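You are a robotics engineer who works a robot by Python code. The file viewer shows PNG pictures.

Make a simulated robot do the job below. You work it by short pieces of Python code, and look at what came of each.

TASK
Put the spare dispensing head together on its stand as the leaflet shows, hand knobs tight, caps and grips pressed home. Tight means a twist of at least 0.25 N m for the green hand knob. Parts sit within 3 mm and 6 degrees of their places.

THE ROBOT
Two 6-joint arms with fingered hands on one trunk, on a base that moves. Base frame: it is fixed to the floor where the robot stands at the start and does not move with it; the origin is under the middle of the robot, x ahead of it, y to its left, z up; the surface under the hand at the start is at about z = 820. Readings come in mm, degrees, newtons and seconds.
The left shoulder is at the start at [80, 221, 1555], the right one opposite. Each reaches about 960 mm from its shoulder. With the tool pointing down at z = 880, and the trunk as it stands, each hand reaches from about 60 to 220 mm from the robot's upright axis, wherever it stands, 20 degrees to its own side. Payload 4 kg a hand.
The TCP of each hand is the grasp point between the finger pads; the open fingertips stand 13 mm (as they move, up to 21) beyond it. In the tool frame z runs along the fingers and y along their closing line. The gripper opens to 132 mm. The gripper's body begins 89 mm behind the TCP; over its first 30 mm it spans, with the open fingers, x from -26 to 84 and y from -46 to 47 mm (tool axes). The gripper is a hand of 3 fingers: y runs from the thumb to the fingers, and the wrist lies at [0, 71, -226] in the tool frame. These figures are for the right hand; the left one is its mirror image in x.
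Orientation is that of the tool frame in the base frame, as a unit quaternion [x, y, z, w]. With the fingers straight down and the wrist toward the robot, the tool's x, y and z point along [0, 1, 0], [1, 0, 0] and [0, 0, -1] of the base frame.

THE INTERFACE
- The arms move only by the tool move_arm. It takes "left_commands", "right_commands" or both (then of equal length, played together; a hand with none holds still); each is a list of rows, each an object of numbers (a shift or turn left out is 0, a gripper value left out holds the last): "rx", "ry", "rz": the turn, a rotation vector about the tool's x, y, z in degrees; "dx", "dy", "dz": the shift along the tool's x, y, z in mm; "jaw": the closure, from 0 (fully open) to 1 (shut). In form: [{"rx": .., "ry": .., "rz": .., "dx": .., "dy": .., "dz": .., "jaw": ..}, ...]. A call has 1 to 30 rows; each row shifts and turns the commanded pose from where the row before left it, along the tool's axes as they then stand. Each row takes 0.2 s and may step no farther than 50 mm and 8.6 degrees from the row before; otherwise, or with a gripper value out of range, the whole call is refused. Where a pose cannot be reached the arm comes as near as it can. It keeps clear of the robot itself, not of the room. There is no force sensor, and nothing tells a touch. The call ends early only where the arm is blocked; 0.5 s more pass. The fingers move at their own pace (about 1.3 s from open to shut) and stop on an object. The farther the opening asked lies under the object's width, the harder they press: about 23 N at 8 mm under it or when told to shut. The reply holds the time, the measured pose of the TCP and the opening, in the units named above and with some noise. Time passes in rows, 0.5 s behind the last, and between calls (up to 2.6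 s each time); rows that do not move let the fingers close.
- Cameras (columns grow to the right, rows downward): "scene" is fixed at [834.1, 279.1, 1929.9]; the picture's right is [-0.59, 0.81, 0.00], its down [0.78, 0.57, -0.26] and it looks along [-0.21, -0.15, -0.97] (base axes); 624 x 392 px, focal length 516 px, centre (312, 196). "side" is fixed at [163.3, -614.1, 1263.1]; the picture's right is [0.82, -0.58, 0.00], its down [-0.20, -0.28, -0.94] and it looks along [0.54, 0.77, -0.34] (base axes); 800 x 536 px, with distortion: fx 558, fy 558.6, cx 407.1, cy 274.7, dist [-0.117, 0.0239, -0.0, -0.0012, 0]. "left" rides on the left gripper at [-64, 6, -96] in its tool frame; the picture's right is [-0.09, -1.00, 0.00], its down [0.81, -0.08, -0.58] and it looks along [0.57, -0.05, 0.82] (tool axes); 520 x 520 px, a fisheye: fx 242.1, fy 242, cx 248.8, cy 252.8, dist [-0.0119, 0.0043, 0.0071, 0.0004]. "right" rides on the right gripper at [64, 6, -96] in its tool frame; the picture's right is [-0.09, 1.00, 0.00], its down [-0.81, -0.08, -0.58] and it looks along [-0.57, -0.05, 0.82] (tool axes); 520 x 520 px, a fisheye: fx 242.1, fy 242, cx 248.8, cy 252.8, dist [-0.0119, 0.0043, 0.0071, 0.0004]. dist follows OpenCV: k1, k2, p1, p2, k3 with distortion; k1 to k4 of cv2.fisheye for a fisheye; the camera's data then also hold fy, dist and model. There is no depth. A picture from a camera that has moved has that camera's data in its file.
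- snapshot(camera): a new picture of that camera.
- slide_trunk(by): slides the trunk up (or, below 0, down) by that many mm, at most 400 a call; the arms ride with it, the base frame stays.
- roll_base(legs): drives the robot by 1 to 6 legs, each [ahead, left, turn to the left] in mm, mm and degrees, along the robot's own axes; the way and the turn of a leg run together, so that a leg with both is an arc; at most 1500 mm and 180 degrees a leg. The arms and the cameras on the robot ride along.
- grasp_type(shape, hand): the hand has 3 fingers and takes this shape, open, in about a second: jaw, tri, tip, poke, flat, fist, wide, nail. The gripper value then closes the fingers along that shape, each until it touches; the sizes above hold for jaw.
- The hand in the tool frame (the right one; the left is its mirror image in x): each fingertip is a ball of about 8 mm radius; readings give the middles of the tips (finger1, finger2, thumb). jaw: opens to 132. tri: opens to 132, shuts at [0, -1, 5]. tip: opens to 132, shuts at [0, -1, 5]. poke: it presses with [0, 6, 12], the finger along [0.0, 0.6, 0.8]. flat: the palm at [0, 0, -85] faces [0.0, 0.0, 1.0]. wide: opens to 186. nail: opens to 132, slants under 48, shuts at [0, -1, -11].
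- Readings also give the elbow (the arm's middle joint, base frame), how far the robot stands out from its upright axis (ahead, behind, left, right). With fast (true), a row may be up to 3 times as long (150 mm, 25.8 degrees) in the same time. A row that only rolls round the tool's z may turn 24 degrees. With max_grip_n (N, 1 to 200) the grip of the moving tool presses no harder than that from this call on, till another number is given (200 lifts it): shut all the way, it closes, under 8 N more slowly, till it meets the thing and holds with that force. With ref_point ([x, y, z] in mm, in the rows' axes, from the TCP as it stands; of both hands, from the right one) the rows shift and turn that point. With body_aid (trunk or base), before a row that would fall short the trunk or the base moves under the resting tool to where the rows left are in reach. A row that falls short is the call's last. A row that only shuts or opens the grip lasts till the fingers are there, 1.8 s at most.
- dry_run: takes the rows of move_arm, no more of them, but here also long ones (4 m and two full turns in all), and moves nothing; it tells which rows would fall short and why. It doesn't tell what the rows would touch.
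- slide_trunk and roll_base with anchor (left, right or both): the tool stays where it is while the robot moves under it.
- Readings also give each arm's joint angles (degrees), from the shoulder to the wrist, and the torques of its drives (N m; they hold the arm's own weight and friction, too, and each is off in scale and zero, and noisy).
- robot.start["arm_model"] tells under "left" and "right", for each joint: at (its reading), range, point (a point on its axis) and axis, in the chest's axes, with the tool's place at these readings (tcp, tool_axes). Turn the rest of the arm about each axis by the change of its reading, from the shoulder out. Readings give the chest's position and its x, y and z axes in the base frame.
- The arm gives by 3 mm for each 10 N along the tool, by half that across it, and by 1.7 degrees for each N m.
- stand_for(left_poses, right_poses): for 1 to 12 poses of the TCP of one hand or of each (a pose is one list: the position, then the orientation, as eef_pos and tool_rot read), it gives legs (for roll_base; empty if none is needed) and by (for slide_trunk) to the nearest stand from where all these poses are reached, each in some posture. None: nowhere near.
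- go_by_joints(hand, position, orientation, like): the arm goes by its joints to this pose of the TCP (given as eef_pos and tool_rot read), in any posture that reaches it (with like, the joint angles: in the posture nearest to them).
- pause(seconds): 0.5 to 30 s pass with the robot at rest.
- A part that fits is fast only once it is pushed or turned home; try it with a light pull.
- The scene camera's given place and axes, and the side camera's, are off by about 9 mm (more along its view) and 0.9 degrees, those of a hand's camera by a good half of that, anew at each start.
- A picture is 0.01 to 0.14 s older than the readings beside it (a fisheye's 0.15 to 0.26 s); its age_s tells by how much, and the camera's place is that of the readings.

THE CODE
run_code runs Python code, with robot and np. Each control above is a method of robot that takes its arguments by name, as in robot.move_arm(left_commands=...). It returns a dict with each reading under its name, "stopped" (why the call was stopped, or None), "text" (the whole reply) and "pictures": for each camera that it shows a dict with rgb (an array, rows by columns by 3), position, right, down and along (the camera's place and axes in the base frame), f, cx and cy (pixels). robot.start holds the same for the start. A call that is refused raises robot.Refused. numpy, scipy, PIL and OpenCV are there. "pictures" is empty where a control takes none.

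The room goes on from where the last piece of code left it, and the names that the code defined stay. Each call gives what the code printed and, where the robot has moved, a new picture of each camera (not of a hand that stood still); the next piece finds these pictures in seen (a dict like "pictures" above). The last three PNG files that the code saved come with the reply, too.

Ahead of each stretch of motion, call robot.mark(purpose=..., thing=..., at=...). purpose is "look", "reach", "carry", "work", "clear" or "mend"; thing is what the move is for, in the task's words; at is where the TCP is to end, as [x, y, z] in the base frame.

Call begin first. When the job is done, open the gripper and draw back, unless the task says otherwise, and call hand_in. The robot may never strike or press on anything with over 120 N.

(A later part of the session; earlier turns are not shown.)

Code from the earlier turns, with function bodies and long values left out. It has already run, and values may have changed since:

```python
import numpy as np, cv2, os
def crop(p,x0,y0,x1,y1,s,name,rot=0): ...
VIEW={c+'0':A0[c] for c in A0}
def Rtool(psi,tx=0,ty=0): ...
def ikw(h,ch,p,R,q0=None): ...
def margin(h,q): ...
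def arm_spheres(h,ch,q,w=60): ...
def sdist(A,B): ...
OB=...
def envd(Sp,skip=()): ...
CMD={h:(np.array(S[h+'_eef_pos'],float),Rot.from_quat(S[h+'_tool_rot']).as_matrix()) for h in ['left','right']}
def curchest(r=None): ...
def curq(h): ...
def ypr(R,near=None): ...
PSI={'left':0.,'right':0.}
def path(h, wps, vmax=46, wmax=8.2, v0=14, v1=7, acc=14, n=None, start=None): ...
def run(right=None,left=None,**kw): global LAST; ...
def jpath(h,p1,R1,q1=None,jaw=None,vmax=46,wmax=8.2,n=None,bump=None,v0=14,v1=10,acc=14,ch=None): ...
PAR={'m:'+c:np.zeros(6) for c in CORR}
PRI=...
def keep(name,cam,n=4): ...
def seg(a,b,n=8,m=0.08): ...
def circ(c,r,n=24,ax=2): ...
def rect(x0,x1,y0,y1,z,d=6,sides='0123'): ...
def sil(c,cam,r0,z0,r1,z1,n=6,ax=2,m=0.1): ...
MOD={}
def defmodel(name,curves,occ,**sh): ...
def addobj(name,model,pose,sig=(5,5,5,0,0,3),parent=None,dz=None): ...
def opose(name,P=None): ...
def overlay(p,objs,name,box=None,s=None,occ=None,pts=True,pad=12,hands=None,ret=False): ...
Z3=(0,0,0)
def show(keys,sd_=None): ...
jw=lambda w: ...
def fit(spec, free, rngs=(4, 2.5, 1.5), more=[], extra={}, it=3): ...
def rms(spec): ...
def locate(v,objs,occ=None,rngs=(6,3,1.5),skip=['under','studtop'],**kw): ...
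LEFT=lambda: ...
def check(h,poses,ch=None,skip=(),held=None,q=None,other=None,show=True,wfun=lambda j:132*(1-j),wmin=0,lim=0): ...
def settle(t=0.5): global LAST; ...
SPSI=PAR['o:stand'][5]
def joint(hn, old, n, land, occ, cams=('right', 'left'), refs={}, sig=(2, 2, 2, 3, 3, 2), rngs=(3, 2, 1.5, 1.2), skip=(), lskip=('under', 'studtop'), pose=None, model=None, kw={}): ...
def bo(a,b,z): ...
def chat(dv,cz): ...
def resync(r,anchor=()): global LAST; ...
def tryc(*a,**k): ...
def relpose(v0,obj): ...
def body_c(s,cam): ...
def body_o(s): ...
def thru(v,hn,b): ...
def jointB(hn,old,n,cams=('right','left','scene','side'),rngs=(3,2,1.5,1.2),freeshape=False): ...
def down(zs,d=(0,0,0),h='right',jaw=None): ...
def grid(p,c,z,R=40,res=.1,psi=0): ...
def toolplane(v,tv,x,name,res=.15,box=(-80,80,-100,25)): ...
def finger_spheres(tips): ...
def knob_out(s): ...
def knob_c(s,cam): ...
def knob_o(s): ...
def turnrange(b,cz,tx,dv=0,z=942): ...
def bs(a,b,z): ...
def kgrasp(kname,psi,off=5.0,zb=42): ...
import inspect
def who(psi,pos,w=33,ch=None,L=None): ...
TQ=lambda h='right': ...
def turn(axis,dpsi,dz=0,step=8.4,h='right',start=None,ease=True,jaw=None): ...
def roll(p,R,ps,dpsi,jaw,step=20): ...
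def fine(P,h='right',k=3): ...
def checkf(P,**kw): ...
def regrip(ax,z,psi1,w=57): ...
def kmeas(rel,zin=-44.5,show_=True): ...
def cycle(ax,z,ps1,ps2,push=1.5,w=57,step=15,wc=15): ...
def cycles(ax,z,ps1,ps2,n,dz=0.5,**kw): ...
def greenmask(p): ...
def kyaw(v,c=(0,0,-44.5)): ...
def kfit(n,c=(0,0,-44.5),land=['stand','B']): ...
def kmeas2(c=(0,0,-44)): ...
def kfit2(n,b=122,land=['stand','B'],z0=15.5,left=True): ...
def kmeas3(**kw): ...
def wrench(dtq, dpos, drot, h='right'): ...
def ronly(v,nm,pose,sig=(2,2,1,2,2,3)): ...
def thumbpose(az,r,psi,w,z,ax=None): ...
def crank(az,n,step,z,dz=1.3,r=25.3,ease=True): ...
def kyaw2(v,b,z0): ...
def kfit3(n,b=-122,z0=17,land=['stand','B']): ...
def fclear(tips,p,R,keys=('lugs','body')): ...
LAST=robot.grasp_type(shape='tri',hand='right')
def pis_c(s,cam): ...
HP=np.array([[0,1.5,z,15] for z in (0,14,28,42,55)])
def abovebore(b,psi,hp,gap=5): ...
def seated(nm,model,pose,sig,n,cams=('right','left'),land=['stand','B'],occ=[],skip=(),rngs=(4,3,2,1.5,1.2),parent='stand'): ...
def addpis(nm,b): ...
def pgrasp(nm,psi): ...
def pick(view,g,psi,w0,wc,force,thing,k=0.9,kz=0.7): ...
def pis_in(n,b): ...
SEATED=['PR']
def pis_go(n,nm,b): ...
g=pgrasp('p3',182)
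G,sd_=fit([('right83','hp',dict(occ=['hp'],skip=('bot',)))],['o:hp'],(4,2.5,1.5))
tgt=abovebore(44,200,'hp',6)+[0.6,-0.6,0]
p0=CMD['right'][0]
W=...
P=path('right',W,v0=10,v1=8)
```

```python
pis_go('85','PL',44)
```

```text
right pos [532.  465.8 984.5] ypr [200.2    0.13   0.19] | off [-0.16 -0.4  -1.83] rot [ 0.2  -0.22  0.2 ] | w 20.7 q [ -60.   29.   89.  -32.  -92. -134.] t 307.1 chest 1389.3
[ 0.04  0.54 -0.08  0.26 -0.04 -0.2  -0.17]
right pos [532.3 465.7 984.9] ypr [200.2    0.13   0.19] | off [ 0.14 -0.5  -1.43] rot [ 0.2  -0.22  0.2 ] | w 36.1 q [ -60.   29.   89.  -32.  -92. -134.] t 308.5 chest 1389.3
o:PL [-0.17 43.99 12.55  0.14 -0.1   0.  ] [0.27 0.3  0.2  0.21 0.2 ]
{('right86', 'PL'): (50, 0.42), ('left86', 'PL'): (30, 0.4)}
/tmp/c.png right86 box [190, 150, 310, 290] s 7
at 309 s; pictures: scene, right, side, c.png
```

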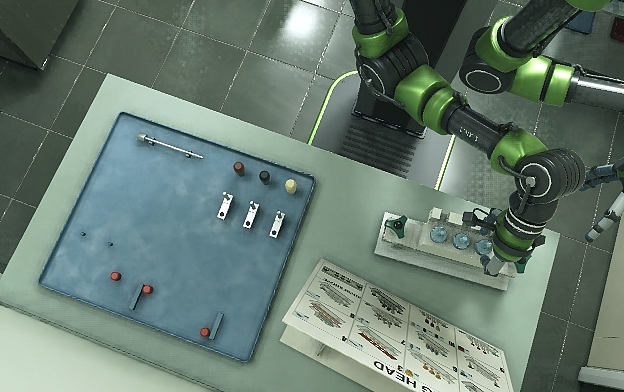

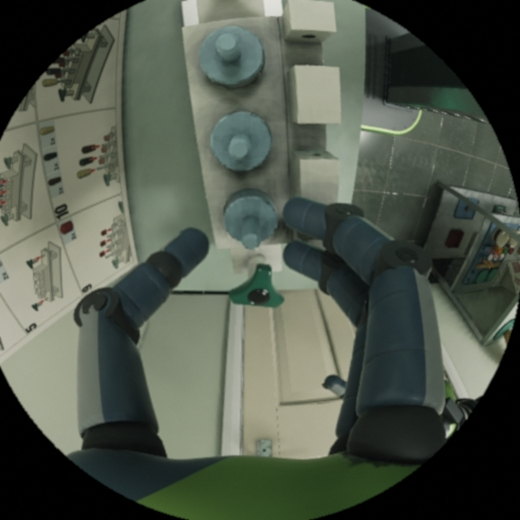

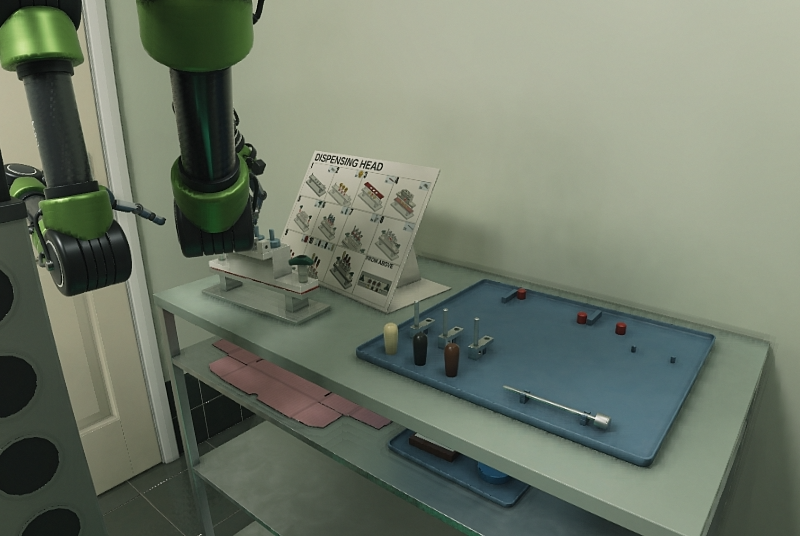

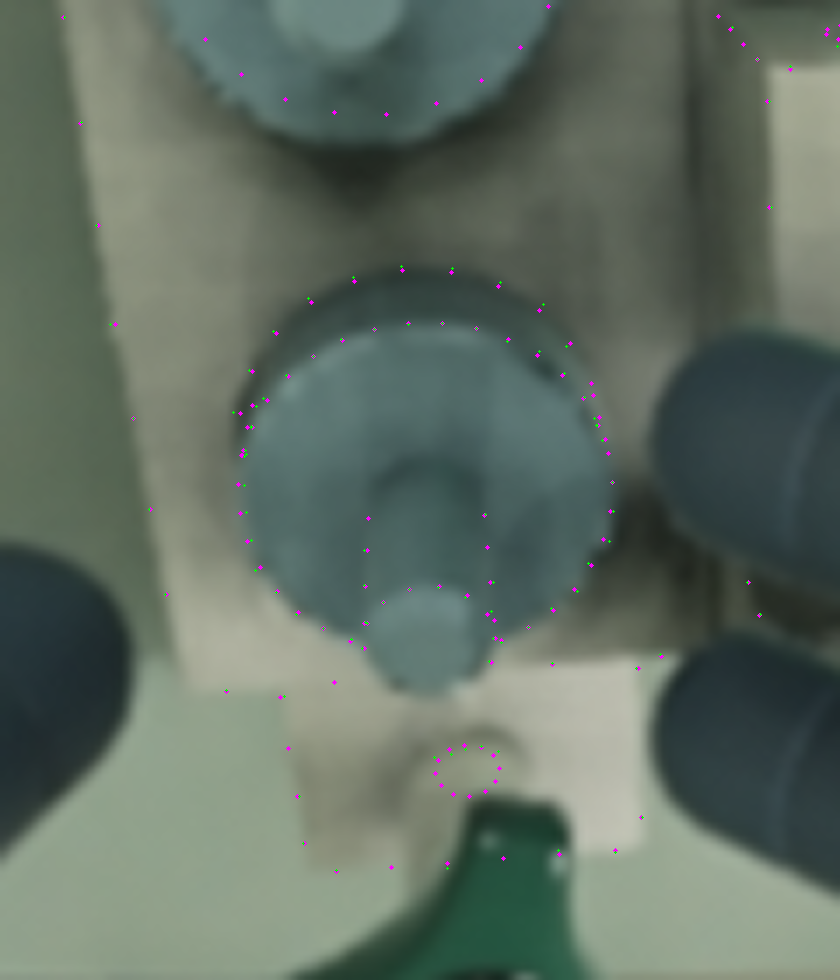

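```python
keep('side86','side',10); keep('scene86','scene',10)
crop(VIEW['right70'],295,65,450,215,7,'/tmp/a.png'); crop(VIEW['side86'],400,290,505,370,11,'/tmp/b.png'); crop(VIEW['right78'],270,60,440,230,6,'/tmp/c.png');
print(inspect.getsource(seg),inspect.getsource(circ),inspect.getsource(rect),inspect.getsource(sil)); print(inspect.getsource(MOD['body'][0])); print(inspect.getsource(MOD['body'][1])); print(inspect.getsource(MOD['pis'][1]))
```

```text
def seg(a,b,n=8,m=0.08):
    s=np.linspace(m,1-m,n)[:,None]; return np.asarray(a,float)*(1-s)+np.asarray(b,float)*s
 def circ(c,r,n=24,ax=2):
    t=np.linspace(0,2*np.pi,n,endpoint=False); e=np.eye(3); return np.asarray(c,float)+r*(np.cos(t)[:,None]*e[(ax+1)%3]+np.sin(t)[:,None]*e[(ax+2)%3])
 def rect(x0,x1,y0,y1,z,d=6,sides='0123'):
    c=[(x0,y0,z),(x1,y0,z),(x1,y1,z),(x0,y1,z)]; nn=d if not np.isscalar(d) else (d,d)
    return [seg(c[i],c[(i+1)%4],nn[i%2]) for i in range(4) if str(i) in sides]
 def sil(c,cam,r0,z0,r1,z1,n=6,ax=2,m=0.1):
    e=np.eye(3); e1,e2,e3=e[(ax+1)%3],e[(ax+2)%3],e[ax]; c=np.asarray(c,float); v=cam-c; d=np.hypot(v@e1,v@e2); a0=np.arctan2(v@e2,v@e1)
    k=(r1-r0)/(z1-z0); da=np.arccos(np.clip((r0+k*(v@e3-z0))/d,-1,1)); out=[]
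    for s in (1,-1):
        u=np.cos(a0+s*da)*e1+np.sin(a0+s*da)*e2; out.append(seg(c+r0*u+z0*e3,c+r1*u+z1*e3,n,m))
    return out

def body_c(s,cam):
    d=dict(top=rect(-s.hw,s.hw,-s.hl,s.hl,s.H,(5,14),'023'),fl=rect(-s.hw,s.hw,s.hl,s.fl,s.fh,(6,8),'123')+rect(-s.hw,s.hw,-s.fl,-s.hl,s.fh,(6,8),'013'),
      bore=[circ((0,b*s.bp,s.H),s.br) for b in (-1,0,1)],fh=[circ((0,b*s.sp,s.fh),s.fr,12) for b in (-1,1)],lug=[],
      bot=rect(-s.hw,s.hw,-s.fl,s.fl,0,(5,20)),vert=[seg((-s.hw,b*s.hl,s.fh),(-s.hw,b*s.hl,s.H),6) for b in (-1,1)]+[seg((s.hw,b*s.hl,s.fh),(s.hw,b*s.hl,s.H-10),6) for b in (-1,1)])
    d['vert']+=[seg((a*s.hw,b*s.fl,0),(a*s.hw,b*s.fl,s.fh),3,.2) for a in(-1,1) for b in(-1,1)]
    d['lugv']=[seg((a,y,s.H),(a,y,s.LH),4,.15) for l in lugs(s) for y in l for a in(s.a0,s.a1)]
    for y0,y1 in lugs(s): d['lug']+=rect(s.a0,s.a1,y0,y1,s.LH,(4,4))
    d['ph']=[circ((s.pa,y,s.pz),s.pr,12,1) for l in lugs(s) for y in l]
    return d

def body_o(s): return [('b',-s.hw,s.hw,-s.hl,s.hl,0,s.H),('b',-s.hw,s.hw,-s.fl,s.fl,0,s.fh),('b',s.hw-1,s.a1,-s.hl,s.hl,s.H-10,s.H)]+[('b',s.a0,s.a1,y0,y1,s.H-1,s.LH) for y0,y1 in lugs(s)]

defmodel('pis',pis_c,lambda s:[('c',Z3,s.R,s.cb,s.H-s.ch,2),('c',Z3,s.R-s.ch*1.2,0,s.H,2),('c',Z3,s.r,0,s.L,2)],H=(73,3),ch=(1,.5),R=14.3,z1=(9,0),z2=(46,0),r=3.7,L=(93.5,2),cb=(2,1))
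at 309 s; pictures: a.png, b.png, c.png
```

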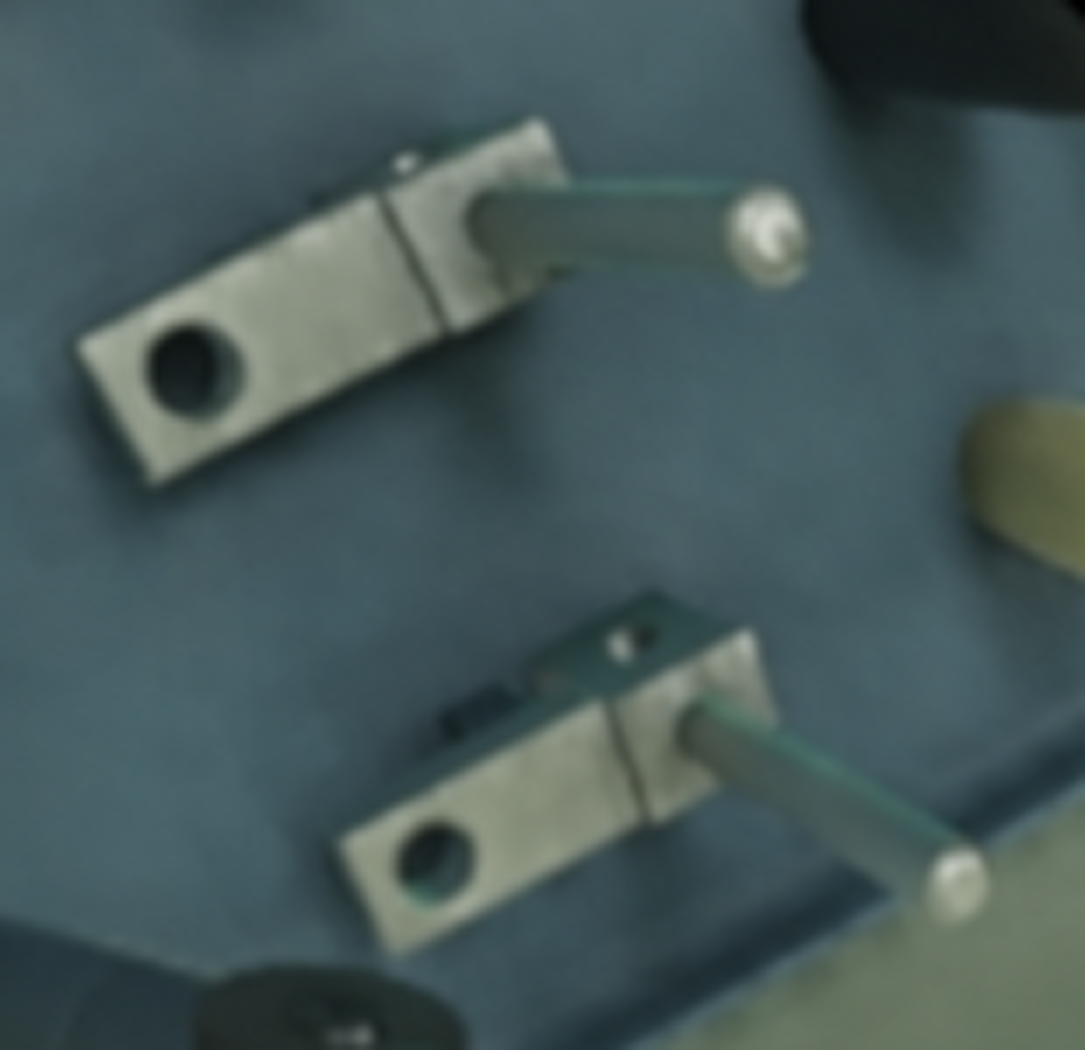

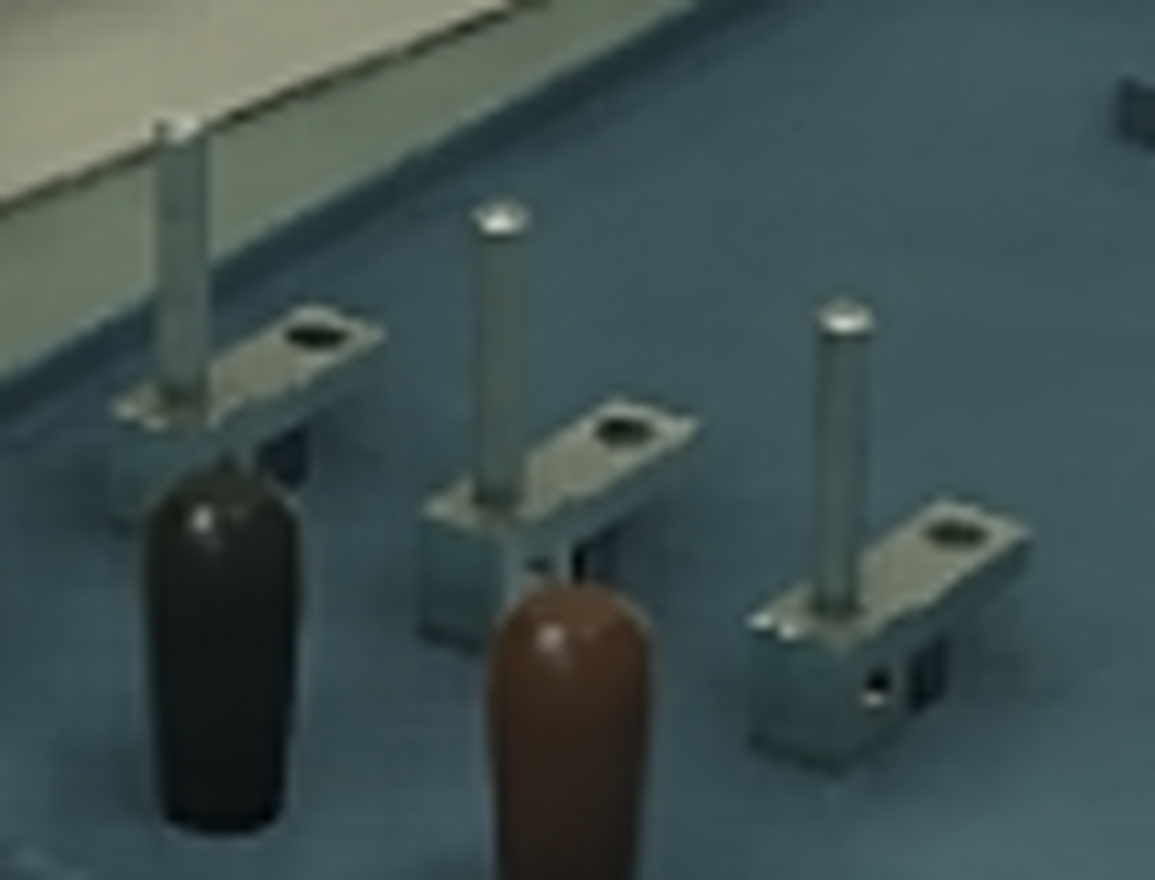

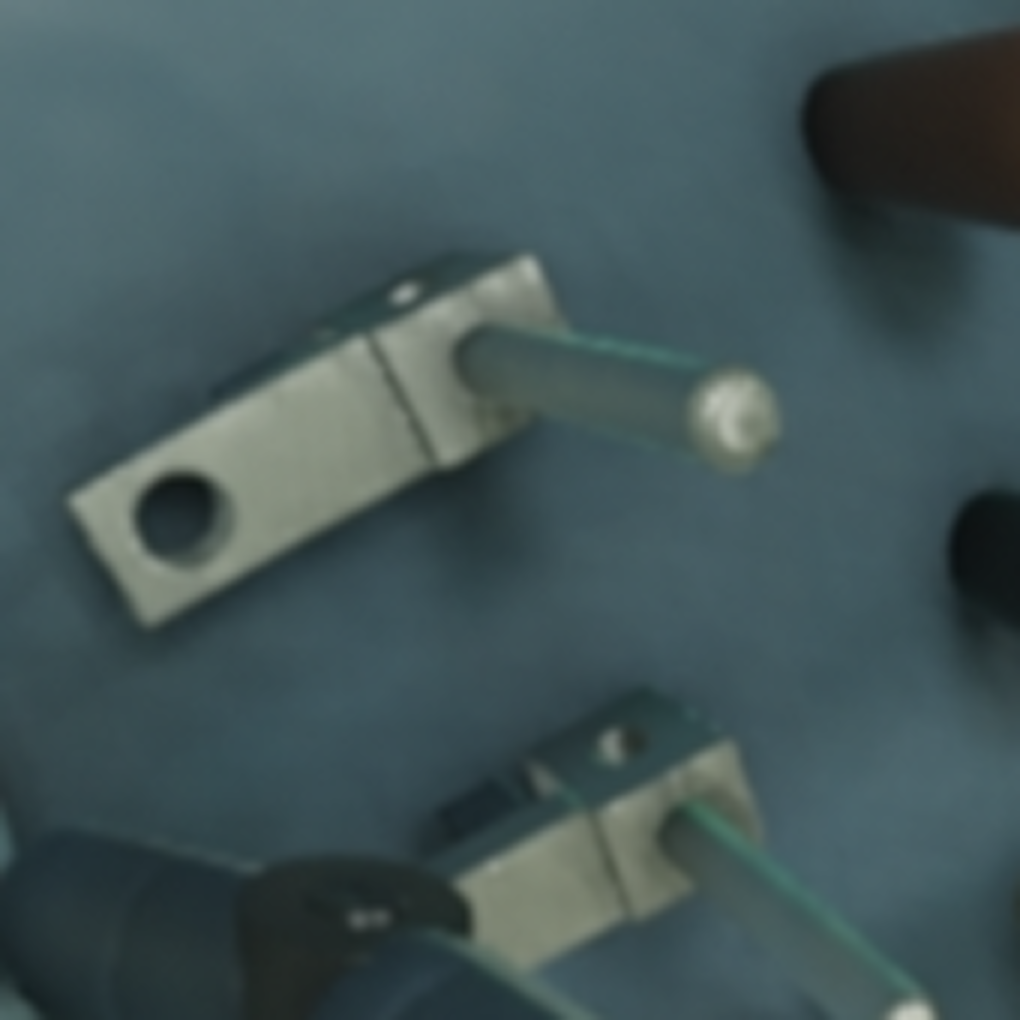

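```python
def lev_c(s,cam):
    d=dict(arm=rect(s.bl,s.L,-s.aw,s.aw,s.z1,(9,5),'012'),blk=rect(-s.bl,s.bl,-s.bw,s.bw,s.BH,(5,5),'023'),hole=circ((s.hx,0,s.z1),s.hr,16),
      post=sil(Z3,cam,s.pr,s.BH+2,s.pr,s.PH-2,9),tip=circ((0,0,s.PH-1),s.pr,12),
      armb=rect(s.bl,s.L,-s.aw,s.aw,s.z0,(7,4),'012')+[seg((s.L,y*s.aw,s.z0),(s.L,y*s.aw,s.z1),3,.25) for y in(-1,1)],
      bot=rect(-s.bl,s.bl,-s.bw,s.bw,0,(5,4)),vert=[seg((-s.bl,y*s.bw,0),(-s.bl,y*s.bw,s.BH),5) for y in(-1,1)]+[seg((s.bl,y*s.bw,0),(s.bl,y*s.bw,s.z0),4) for y in(-1,1)],
      cross=[circ((0,y*s.bw,s.cz),s.cr,12,1) for y in(-1,1)])
    return d
defmodel('lever',lev_c,lambda s:[('b',-s.bl,s.bl,-s.bw,s.bw,0,s.BH),('b',s.bl-1,s.L,-s.aw,s.aw,s.z0,s.z1),('c',Z3,s.pr,s.BH-1,s.PH-1,2)],bl=10,bw=8,BH=21,L=44.5,aw=8,z1=20,z0=13.5,hx=36,hr=5,pr=4,PH=(67.5,2),cz=10.5,cr=(3.5,.5))
for nm,(x,y) in dict(LR=(729.5,-18.6),LM=(712.5,39),LL=(695,96.7)).items(): addobj(nm,'lever',[x,y,0,0,0,15.5],(3,3,0,0,0,3),'tray')
LS=['LR','LM','LL']
vs=['right69','right70','right72','right77','right78']
for v in ('right78',):
    pass
sp=[(v,o,dict(occ=LS,skip=('bot','vert','armb','cross'))) for v in vs+['scene86'] for o in LS]
ex={'v:'+v:(PAR['v:'+v].copy(),np.array([.8,.8,.8,.15,.15,.15])) for v in vs}
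G,sd_=fit(sp,['o:'+o for o in LS],(6,4,3))
sp=[(v,o,dict(occ=LS,skip=('bot',))) for v in vs+['scene86'] for o in LS]+[('side86','LR',dict(occ=LS,skip=()))]+[('side86',o,dict(occ=LS,skip=('bot','vert','cross','armb'))) for o in LS[1:]]
G,sd_=fit(sp,['s:lever']+['o:'+o for o in LS]+list(ex),(3,2.5,2,1.5),extra=ex); show(['s:lever']+['o:'+o for o in LS],sd_); print(sd_['s:lever'].round(2)); rms(sp)
overlay(VIEW['right70'],LS,'/tmp/a.png',box=(295,65,450,215)); overlay(VIEW['side86'],LS,'/tmp/b.png',box=(400,290,505,370)); overlay(VIEW['right78'],LS,'/tmp/c.png',box=(270,60,440,230))
```

```text
s:lever {'bl': 10.25, 'bw': 7.9, 'BH': 21.41, 'L': 44.72, 'aw': 8.01, 'z1': 19.49, 'z0': 19.4, 'hx': 35.67, 'hr': 4.92, 'pr': 3.58, 'PH': 70.05, 'cz': 10.77, 'cr': 3.54}
o:LR [729.65 -18.98   0.     0.     0.    16.15] [0.14 0.12 0.09]
o:LM [712.79  38.58   0.     0.     0.    15.97] [0.13 0.11 0.12]
o:LL [696.05  96.03   0.     0.     0.    16.21] [0.15 0.14 0.17]
[0.09 0.04 0.15 0.09 0.02 0.13 0.15 0.09 0.03 0.03 0.14 0.23 0.12]
{('right69', 'LR'): (121, 0.6), ('right69', 'LM'): (120, 0.55), ('right69', 'LL'): (113, 0.45), ('right70', 'LR'): (99, 0.49), ('right70', 'LM'): (112, 0.49), ('right70', 'LL'): (118, 0.47), ('right72', 'LR'): (84, 0.56), ('right72', 'LM'): (106, 0.43), ('right72', 'LL'): (110, 0.42), ('right77', 'LR'): (112, 0.39), ('right77', 'LM'): (69, 0.69), ('right77', 'LL'): (5, 0.64), ('right78', 'LR'): (109, 0.28), ('right78', 'LM'): (70, 0.61), ('right78', 'LL'): (7, 0.82), ('scene86', 'LR'): (123, 0.45), ('scene86', 'LM'): (125, 0.49), ('scene86', 'LL'): (126, 0.47), ('side86', 'LR'): (129, 0.48), ('side86', 'LM'): (69, 0.49), ('side86', 'LL'): (78, 0.42)}
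/tmp/a.png right70 box [295, 65, 450, 215] s 7
/tmp/b.png side86 box [400, 290, 505, 370] s 10
/tmp/c.png right78 box [270, 60, 440, 230] s 6
at 309 s; pictures: a.png, b.png, c.png
```

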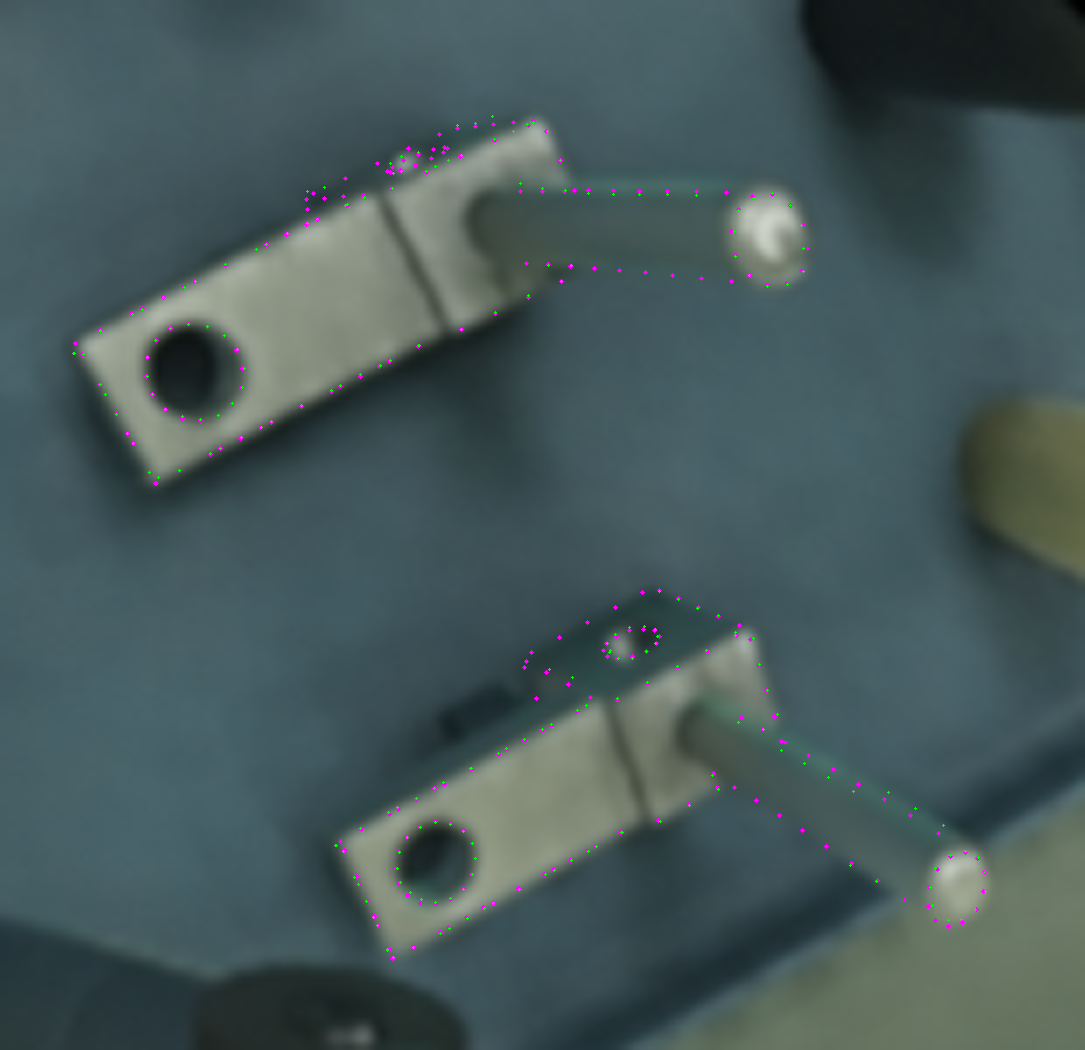

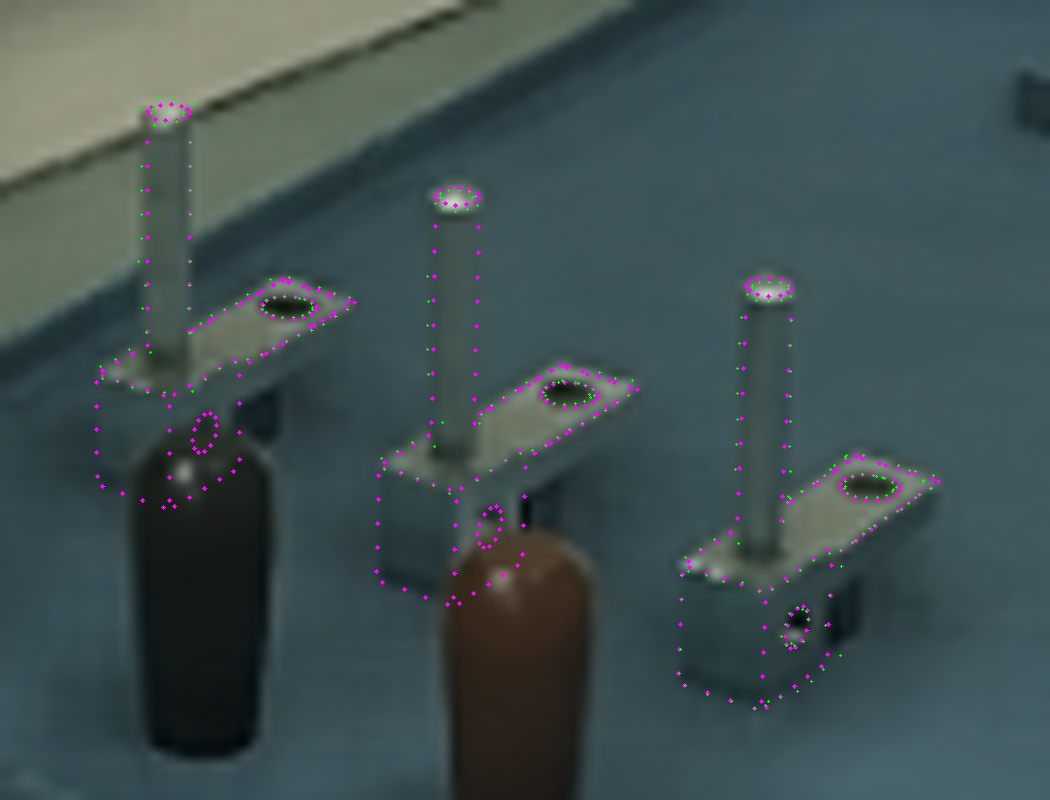

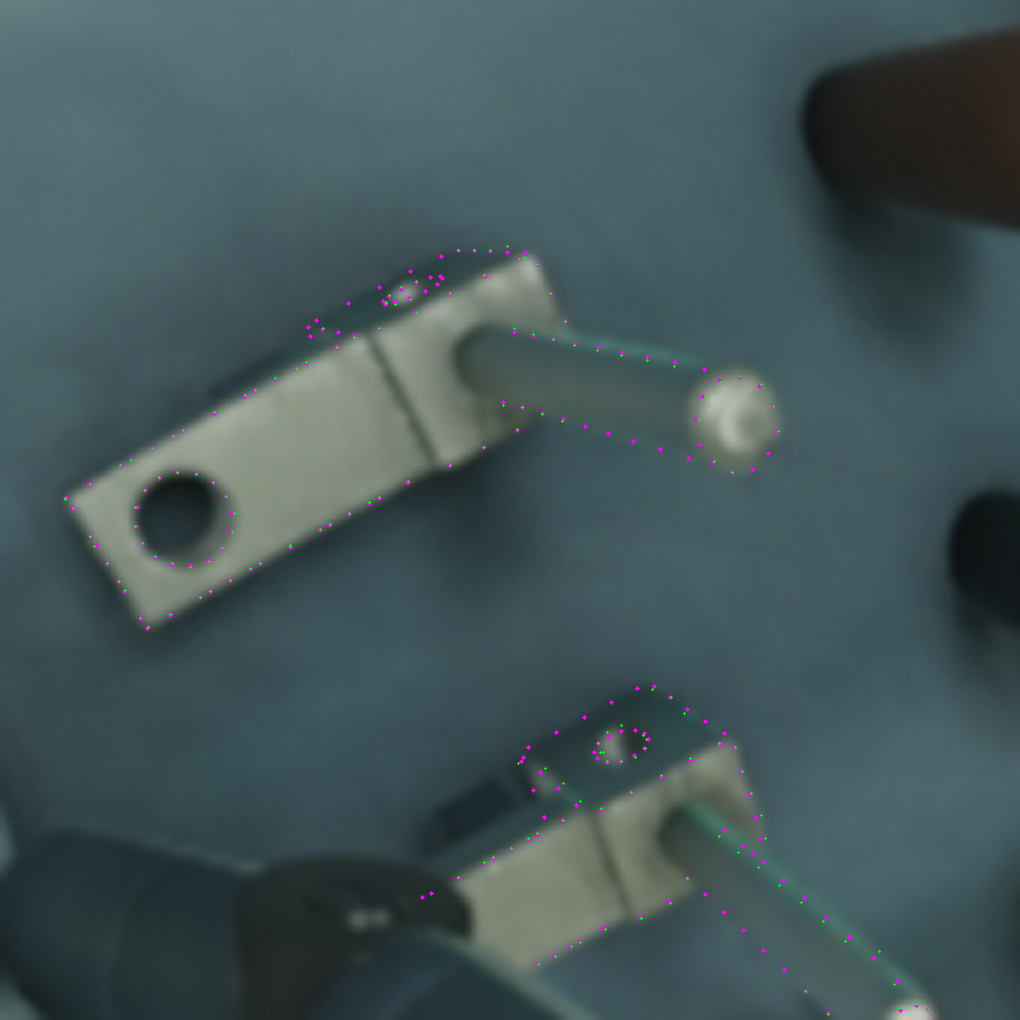

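```python
s_=PAR['s:lever']; s_[MOD['lever'][2].index('z0')]=13.0; s_[MOD['lever'][2].index('pr')]=3.9; PRI['s:lever']=(s_.copy(),np.array([.3,.2,.5,.3,.2,.5,.7,.3,.2,.3,.6,.4,.2]))
for nm,k,kp in zip(LS,('levR','levM','levL'),('lpR','lpM','lpL')):
    t,R=opose(nm); OB[k]=('b',t+R@[17.2,0,10.7],R,np.array([27.5,8,10.7])); OB[kp]=('c',t.copy(),4,825,895)
GX=30.5; GZ=16.3+4.6
def lgrasp(nm): t,R=opose(nm); return t+R@[GX,0,GZ], PAR['o:'+nm][5]-90
ch=curchest()
for nm,k in zip(LS,('levR','levM','levL')):
    g,ps_=lgrasp(nm)
    for dz in (0,40):
        q,e=ikw('right',ch,g+[0,0,dz],Rtool(ps_)); d=envd(arm_spheres('right',ch,q,34),skip=(k,)); print(nm,g.round(0),q.round(0),round(e,1),margin('right',q).min().round(0),sorted([(round(v),k_) for k_,v in d.items()])[:4])
for b in (44,0,-44):
    for dz in (4.5,30,60):
        g=bs(-36+GX,b,70+GZ+dz); q,e=ikw('right',ch,g,Rtool(SPSI-90)); S_=arm_spheres('right',ch,q,22); d=envd(S_); print(b,g.round(0),q.round(0),round(e,1),margin('right',q).min().round(0),sorted([(round(v),k_) for k_,v in d.items()])[:4],round(sdist(S_,LEFT())))
```

```text
LR [759. -11. 846.] [  15.   12.   91.   41. -110.   86.] 0.0 5.0 [(9, 'table'), (15, 'levM'), (19, 'lpM'), (19, 'lpR')]
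LR [759. -11. 846.] [  15.   13.   96.   43. -115.   91.] 0.0 -0.0 [(19, 'lpR'), (28, 'lpM'), (36, 'levM'), (49, 'table')]
LM [742.  47. 846.] [   8.   10.   94.   41. -106.   92.] 0.0 9.0 [(7, 'lpR'), (9, 'levR'), (9, 'table'), (15, 'levL')]
LM [742.  47. 846.] [   8.   11.   99.   43. -111.   97.] 0.0 4.0 [(15, 'lpR'), (19, 'lpM'), (28, 'lpL'), (36, 'levL')]
LL [725. 105. 846.] [   0.    9.   95.   41. -101.   98.] 0.0 14.0 [(7, 'lpM'), (9, 'levM'), (9, 'table'), (19, 'lpL')]
LL [725. 105. 846.] [   0.   10.  100.   42. -106.  103.] 0.0 9.0 [(15, 'lpM'), (19, 'lpL'), (36, 'levM'), (49, 'table')]
44 [525. 464. 974.] [-49.  27.  90.  27. -88. 141.] 0.0 27.0 [(-1, 'PMs'), (0, 'lugs'), (1, 'PL'), (5, 'PM')] 120
44 [525. 464. 999.] [-49.  29.  92.  27. -91. 143.] 0.0 24.0 [(11, 'PLs'), (15, 'PMs'), (17, 'lugs'), (25, 'PL')] 119
44 [ 525.  464. 1029.] [-49.  31.  94.  28. -94. 144.] 0.0 21.0 [(36, 'PLs'), (38, 'PMs'), (46, 'lugs'), (55, 'PL')] 118
0 [540. 423. 974.] [-45.  23.  97.  29. -91. 139.] 0.0 24.0 [(-1, 'PRs'), (0, 'lugs'), (1, 'PM'), (5, 'PL')] 135
0 [540. 423. 999.] [-45.  25.  99.  29. -94. 141.] 0.0 21.0 [(11, 'PMs'), (15, 'PRs'), (16, 'PLs'), (17, 'lugs')] 134
0 [ 540.  423. 1029.] [-45.  27. 101.  30. -98. 143.] 0.0 17.0 [(36, 'PMs'), (38, 'PLs'), (38, 'PRs'), (46, 'lugs')] 132
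-44 [555. 381. 974.] [-41.  19. 103.  31. -95. 137.] 0.0 20.0 [(0, 'lugs'), (1, 'PR'), (5, 'PM'), (6, 'PMs')] 152
-44 [555. 381. 999.] [-41.  21. 105.  31. -98. 139.] 0.0 17.0 [(11, 'PRs'), (16, 'PMs'), (17, 'lugs'), (25, 'PR')] 149
-44 [ 555.  381. 1029.] [ -41.   23.  107.   32. -102.  142.] 0.0 13.0 [(36, 'PRs'), (38, 'PMs'), (46, 'lugs'), (55, 'PR')] 147
at 309 s; pictures: none, as the robot has not moved
```

```python
pinc=np.array([718.,-225,841])
for cz in (1390,1440,1500,1540,1585):
    ch=chat(0,cz); out=[]
    for tx in (0,-10,-20,-30):
        q,e=ikw('right',ch,pinc,Rtool(17,tx)); out.append((tx,round(q[4]),round(q[2]),round(e)))
    print(cz,'pick',out)
    for b in (-185,-90):
        out=[]
        for tx in (0,-20,-30,-40,-50):
            q,e=ikw('right',ch,bs(-36,b,86),Rtool(SPSI,tx)); out.append((tx,round(q[4]),round(q[2]),round(e)))
        print('    insert',b,out)
    out=[]
    for nm in LS:
        g,ps_=lgrasp(nm); q,e=ikw('right',ch,g+[0,0,40],Rtool(ps_)); out.append((round(q[4]),round(q[2]),round(e)))
    q,e=ikw('right',ch,bs(-5,44,95),Rtool(-70)); out.append((round(q[4]),round(q[2]),round(e)))
    print('    levers',out)
    out=[]
    for c_ in ('c1','c2','c3'):
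        for ps_ in (-160,-120,150):
            q,e=ikw('right',ch,np.r_[OB[c_][1][:2],843],Rtool(ps_)); out.append((c_,ps_,round(q[2]),round(e)))
    print('    caps',out)
print(Rtool(0,-30)[:,2])
crop(VIEW['side86'],490,370,630,445,8,'/tmp/b.png'); crop(VIEW['scene86'],125,120,215,175,11,'/tmp/a.png');
```

```text
1390 pick [(0, -133, 85, 0), (-10, -127, 93, 0), (-20, -121, 100, 0), (-30, -113, 105, 0)]
    insert -185 [(0, -152, 103, 0), (-20, -142, 117, 0), (-30, -135, 123, 0), (-40, -126, 127, 0), (-50, -115, 129, 0)]
    insert -90 [(0, -144, 92, 0), (-20, -137, 106, 0), (-30, -131, 112, 0), (-40, -124, 115, 0), (-50, -115, 117, 0)]
    levers [(-115, 96, 0), (-111, 99, 0), (-106, 100, 0), (-87, 90, 0)]
    caps [('c1', -160, 44, 0), ('c1', -120, 10, 4), ('c1', 150, 43, 0), ('c2', -160, 54, 0), ('c2', -120, 38, 0), ('c2', 150, 49, 0), ('c3', -160, 44, 0), ('c3', -120, 30, 0), ('c3', 150, 28, 0)]
1440 pick [(0, -125, 77, 0), (-10, -120, 85, 0), (-20, -113, 92, 0), (-30, -105, 97, 0)]
    insert -185 [(0, -146, 98, 0), (-20, -134, 113, 0), (-30, -126, 118, 0), (-40, -117, 121, 0), (-50, -106, 123, 0)]
    insert -90 [(0, -138, 87, 0), (-20, -129, 102, 0), (-30, -123, 107, 0), (-40, -115, 110, 0), (-50, -107, 112, 0)]
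    levers [(-109, 89, 0), (-105, 92, 0), (-100, 93, 0), (-81, 85, 0)]
    caps [('c1', -160, 23, 0), ('c1', -120, 15, 41), ('c1', 150, 19, 0), ('c2', -160, 40, 0), ('c2', -120, -3, 6), ('c2', 150, 34, 0), ('c3', -160, 23, 0), ('c3', -120, -5, 20), ('c3', 150, 13, 30)]
1500 pick [(0, -115, 64, 0), (-10, -110, 74, 0), (-20, -103, 81, 0), (-30, -95, 86, 0)]
    insert -185 [(0, -138, 90, 0), (-20, -125, 105, 0), (-30, -116, 110, 0), (-40, -106, 113, 0), (-50, -95, 114, 0)]
    insert -90 [(0, -130, 79, 0), (-20, -120, 94, 0), (-30, -113, 99, 0), (-40, -105, 102, 0), (-50, -97, 104, 0)]
    levers [(-101, 79, 0), (-97, 82, 0), (-92, 83, 0), (-73, 78, 0)]
    caps [('c1', -160, 23, 43), ('c1', -120, 8, 71), ('c1', 150, 20, 49), ('c2', -160, 35, 20), ('c2', -120, 14, 56), ('c2', 150, 22, 33), ('c3', -160, 25, 34), ('c3', -120, 34, 50), ('c3', 150, 11, 60)]
1540 pick [(0, -107, 53, 0), (-10, -103, 65, 0), (-20, -96, 73, 0), (-30, -88, 78, 0)]
    insert -185 [(0, -132, 84, 0), (-20, -118, 100, 0), (-30, -110, 105, 0), (-40, -99, 107, 0), (-50, -89, 108, 0)]
    insert -90 [(0, -125, 72, 0), (-20, -114, 89, 0), (-30, -107, 94, 0), (-40, -99, 96, 0), (-50, -90, 97, 0)]
    levers [(-96, 71, 0), (-92, 74, 0), (-87, 75, 0), (-67, 71, 0)]
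    caps [('c1', -160, 19, 77), ('c1', -120, 5, 94), ('c1', 150, 16, 83), ('c2', -160, 26, 49), ('c2', -120, 10, 76), ('c2', 150, 18, 69), ('c3', -160, 21, 61), ('c3', -120, 11, 85), ('c3', 150, 10, 89)]
1585 pick [(0, -95, 33, 0), (-10, -93, 51, 0), (-20, -87, 61, 0), (-30, -79, 66, 0)]
    insert -185 [(0, -125, 76, 0), (-20, -111, 92, 0), (-30, -102, 97, 0), (-40, -92, 100, 0), (-50, -81, 100, 0)]
    insert -90 [(0, -117, 63, 0), (-20, -107, 81, 0), (-30, -100, 86, 0), (-40, -91, 89, 0), (-50, -83, 89, 0)]
    levers [(-89, 60, 0), (-85, 63, 0), (-81, 65, 0), (-60, 62, 0)]
    caps [('c1', -160, 15, 114), ('c1', -120, 5, 124), ('c1', 150, 15, 120), ('c2', -160, 21, 85), ('c2', -120, 9, 107), ('c2', 150, 16, 109), ('c3', -160, 17, 93), ('c3', -120, 10, 120), ('c3', 150, 9, 123)]
[ 0.5   0.   -0.87]
at 309 s; pictures: b.png, a.png
```

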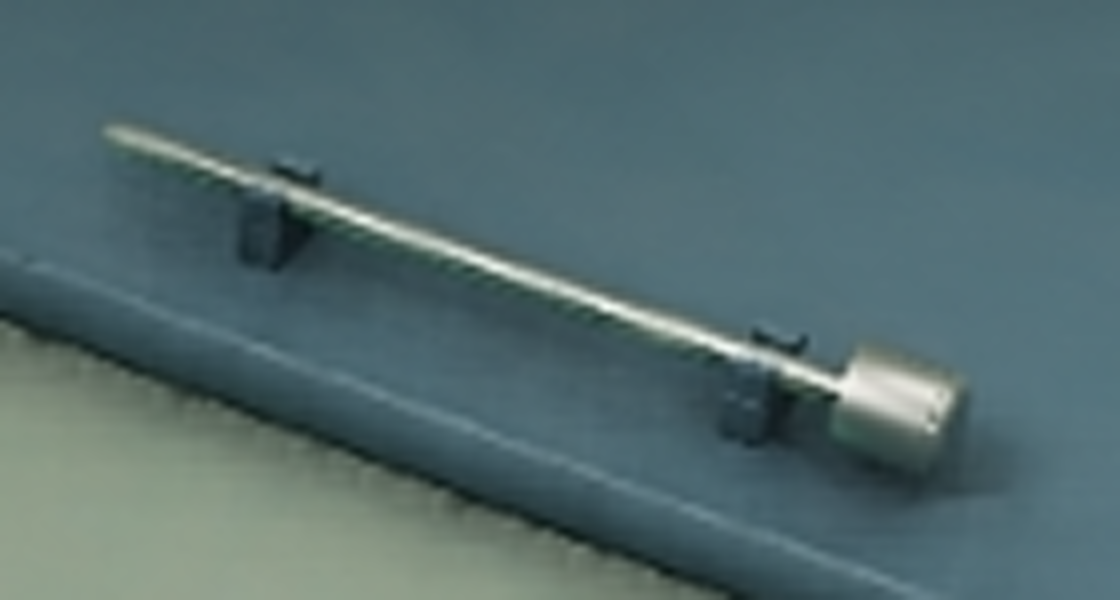

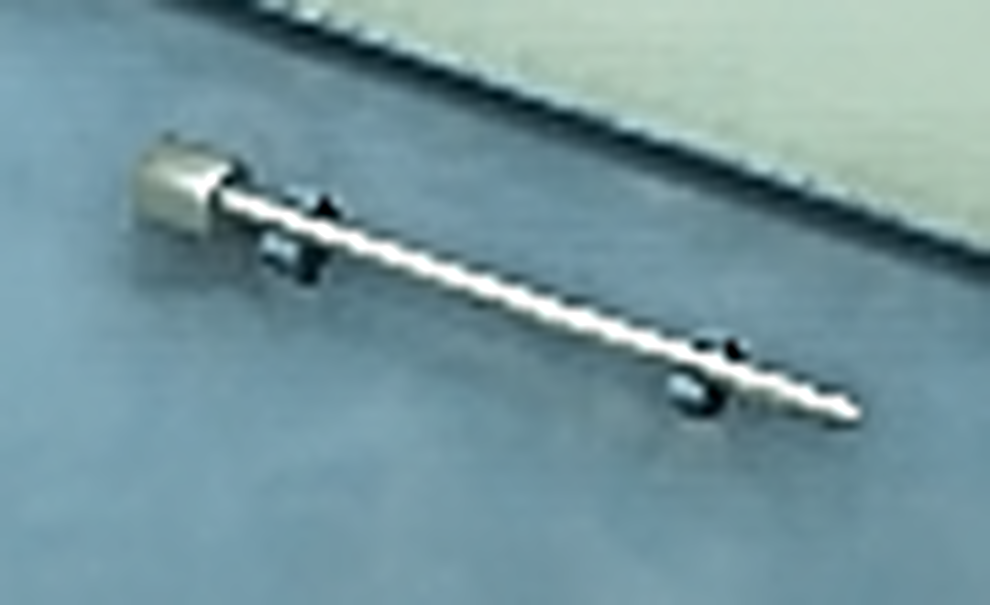

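```python
g,psL=lgrasp('LR')
print(ikw('left',chat(0,1550),*CMD['left'],curq('left')))
robot.mark(purpose='reach',thing='lever',at=[float(x) for x in g])
r=robot.slide_trunk(by=160,anchor='left'); print(r['stopped']); resync(r,['left'])
ch=curchest()
pre=g+[0,0,42]
via=pre+[0,0,25]
q1=ikw('right',ch,via,Rtool(psL))[0]; print(q1,curq('right'))
P=jpath('right',via,Rtool(psL),q1,jaw=jw(36),v1=22)
print(len(P)); 
for p in P[::3]: print(p[0].round(0),ypr(p[1]).round(0))
q=None
for i in range(0,len(P),30): q=check('right',P[i:i+30],q=q,other=LEFT(),wmin=36)
```

```text
(array([ 86.51, -16.33,  96.39,  72.77, -94.14,  96.49]), np.float64(0.0055011953717849175))
None
left pos [339.6 591.2 940.5] ypr [195.08  32.09  18.3 ] | off [-0.57  0.03  0.95] rot [0.1  0.06 0.27] | w 132.2 q [ 88. -16.  97.  73. -95.  96.] t 311.4 chest 1549.1
right pos [ 529.6  466.4 1144.6] ypr [200.2    0.13   0.19] | off [-2.56  0.2  -1.73] rot [ 0.2  -0.22  0.2 ] | w 36.6 q [ -60.   29.   89.  -32.  -92. -134.] t 311.4 chest 1549.1
[ 15.48  12.4   74.83  38.61 -98.41  75.64] [ -59.8   29.4   89.1  -31.9  -92.2 -134.1]
36
[ 537.  466. 1142.] [-163.   -1.   -2.]
[ 566.  463. 1119.] [178.  -9. -12.]
[ 606.  456. 1102.] [157. -20. -18.]
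[ 653.  441. 1089.] [133. -31. -19.]
[ 705.  413. 1076.] [108. -41. -15.]
[ 755.  371. 1060.] [ 82. -47.  -6.]
[ 799.  316. 1040.] [ 55. -48.   4.]
[ 829.  252. 1017.] [ 28. -43.  13.]
[843. 182. 990.] [  3. -34.  19.]
[837. 114. 962.] [-21. -23.  19.]
[814.  54. 938.] [-44. -13.  15.]
[778.   6. 919.] [-65.  -3.   6.]
right 30 rows; ik err 0.0 margin (17.5, 'row', 29, 'J', 4) dq 6 qend [  4.  15.  77.  28. -97.  44.] [('leaflet', (-13.0, 21)), ('other', (89.2, 0)), ('lpL', (95.5, 29)), ('lpM', (98.1, 29)), ('levM', (98.1, 29))]
Traceback (most recent call last):
  File "code146", line 13, in <module>
    for i in range(0,len(P),30): q=check('right',P[i:i+30],q=q,other=LEFT(),wmin=36)
                                   ~~~~~^^^^^^^^^^^^^^^^^^^^^^^^^^^^^^^^^^^^^^^^^^^^
  File "code31", line 16, in check
    assert ee<1 and mm[0]>1.5 and bs[0][1][0]>lim and len(poses)<=30, 'path not clear'
           ^^^^^^^^^^^^^^^^^^^^^^^^^^^^^^^^^^^^^^^^^^^^^^^^^^^^^^^^^
AssertionError: path not clear
at 311 s; pictures: scene, right, side
```

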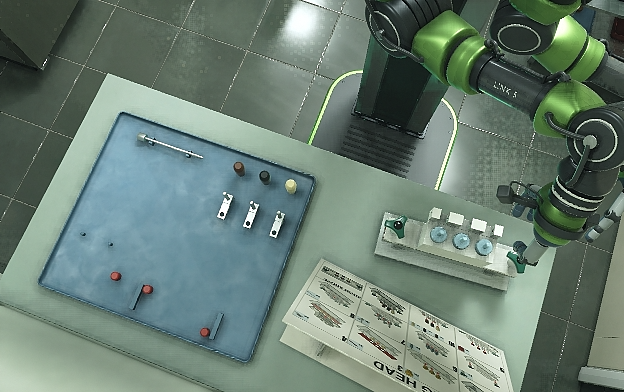

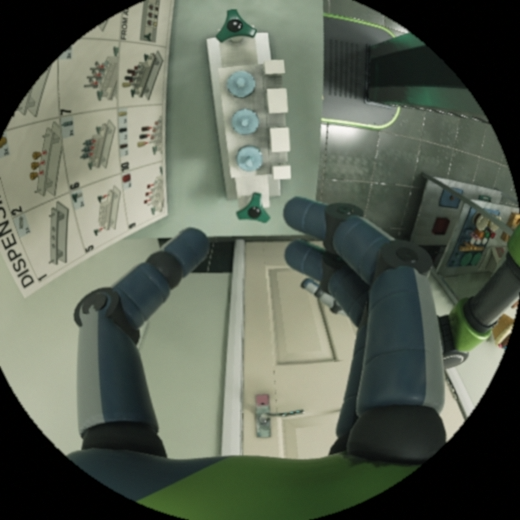

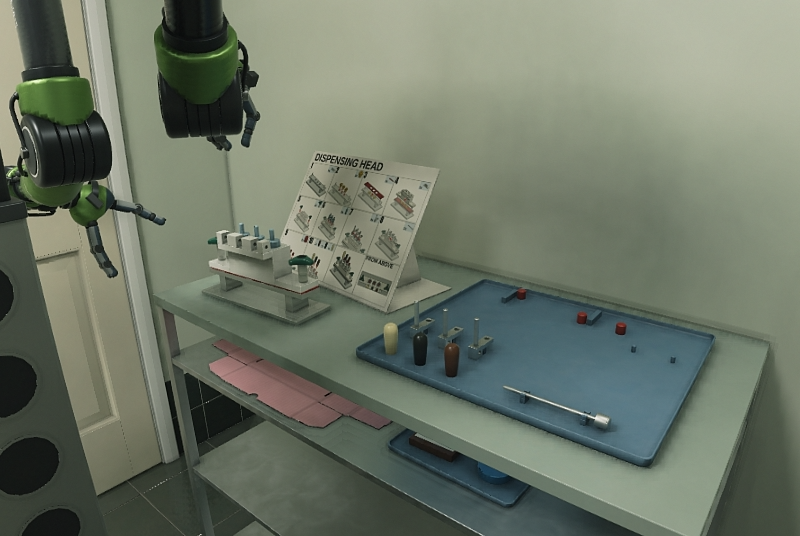

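```python
best=[]
for b2 in (0,-8,-16):
  for b3 in (8,16,24):
    for b5 in (0,-10):
        P=jpath('right',via,Rtool(psL),q1,jaw=jw(36),v1=22,wmax=11.5,bump=[0,b2,b3,0,b5,0]); X=np.array([p[0] for p in P]); L_=np.linalg.norm(np.diff(X,axis=0),axis=1).sum()
        q=curq('right'); m=1e9; mm=1e9
        for p in P: q,e=ikw('right',ch,p[0],p[1],q); d=envd(arm_spheres('right',ch,q,36)); m=min(m,d['leaflet']); mm=min(mm,margin('right',q).min())
        best.append((round(L_),len(P),b2,b3,b5,round(m),round(mm)))
for b in sorted(best)[:10]: print(b)
```

```text
(585, 26, -16, 16, -10, 52, 9)
(596, 26, -16, 24, -10, 58, 9)
(598, 26, -16, 8, -10, 54, 9)
(607, 27, -16, 16, 0, 30, 17)
(608, 26, -16, 8, 0, 29, 17)
(615, 26, -8, 8, -10, 16, 9)
(628, 27, -16, 24, 0, 40, 17)
(638, 26, -8, 16, -10, 21, 9)
(653, 27, -8, 8, 0, -6, 17)
(681, 27, -8, 24, -10, 36, 9)
at 311 s; pictures: none, as the robot has not moved
```

```python
P=jpath('right',via,Rtool(psL),q1,jaw=jw(36),v1=20,wmax=11.5,bump=[0,-16,18,0,-8,0])
P+=[(via+[0,0,-z],Rtool(psL),jw(36),psL) for z in (14,22,25)]
for p in P[::3]: print(p[0].round(0),ypr(p[1]).round(0))
check('right',P,other=LEFT(),wmin=36)
run(right=P,fast=True); settle()
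keep('right87','right')
sp=locate('right87',LS,LS,rngs=(5,3,2,1.5),skip=('armb',))
overlay(VIEW['right87'],LS,'/tmp/b.png')
```

```text
[ 535.  458. 1136.] [-164.   -2.   -2.]
[ 555.  415. 1092.] [170. -14. -12.]
[ 586.  373. 1062.] [139. -28. -15.]
[ 629.  329. 1041.] [105. -39.  -9.]
[ 678.  275. 1020.] [ 70. -43.   1.]
[721. 208. 993.] [ 34. -39.  12.]
[750. 135. 964.] [ -0. -28.  17.]
[761.  66. 936.] [-32. -15.  15.]
[761.   9. 917.] [-62.  -4.   6.]
[759. -11. 899.] [-74.   0.   0.]
right 30 rows; ik err 0.0 margin (11.4, 'row', 14, 'J', 4) dq 9 qend [ 15.  13.  69.  38. -95.  73.] [('lpR', (19.6, 27)), ('lpM', (27.6, 24)), ('levR', (32.5, 29)), ('levM', (36.5, 29)), ('lpL', (45.0, 21))]
right pos [760.3  -9.8 886.3] ypr [-73.67  -0.15   0.21] | off [ 1.35  0.7  -1.5 ] rot [-0.08 -0.24  0.18] | w 36.6 q [ 15.  12.  71.  38. -95.  73.] t 318.5 chest 1549.8
right87 tool [760.08 -10.34 886.84] [-73.59  -0.22   0.19] -cmd [ 1.13  0.16 -0.96] [-0.16 -0.24  0.26] adj [-0.24 -1.02 -0.18 -0.1   0.01 -0.02] sd [0.11 0.08 0.15]
{('right87', 'LR'): (92, 0.31), ('right87', 'LM'): (40, 0.21), ('right87', 'LL'): (97, 0.48)}
/tmp/b.png right87 box [57, 172, 275, 326] s 5
at 319 s; pictures: scene, right, side, b.png
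```

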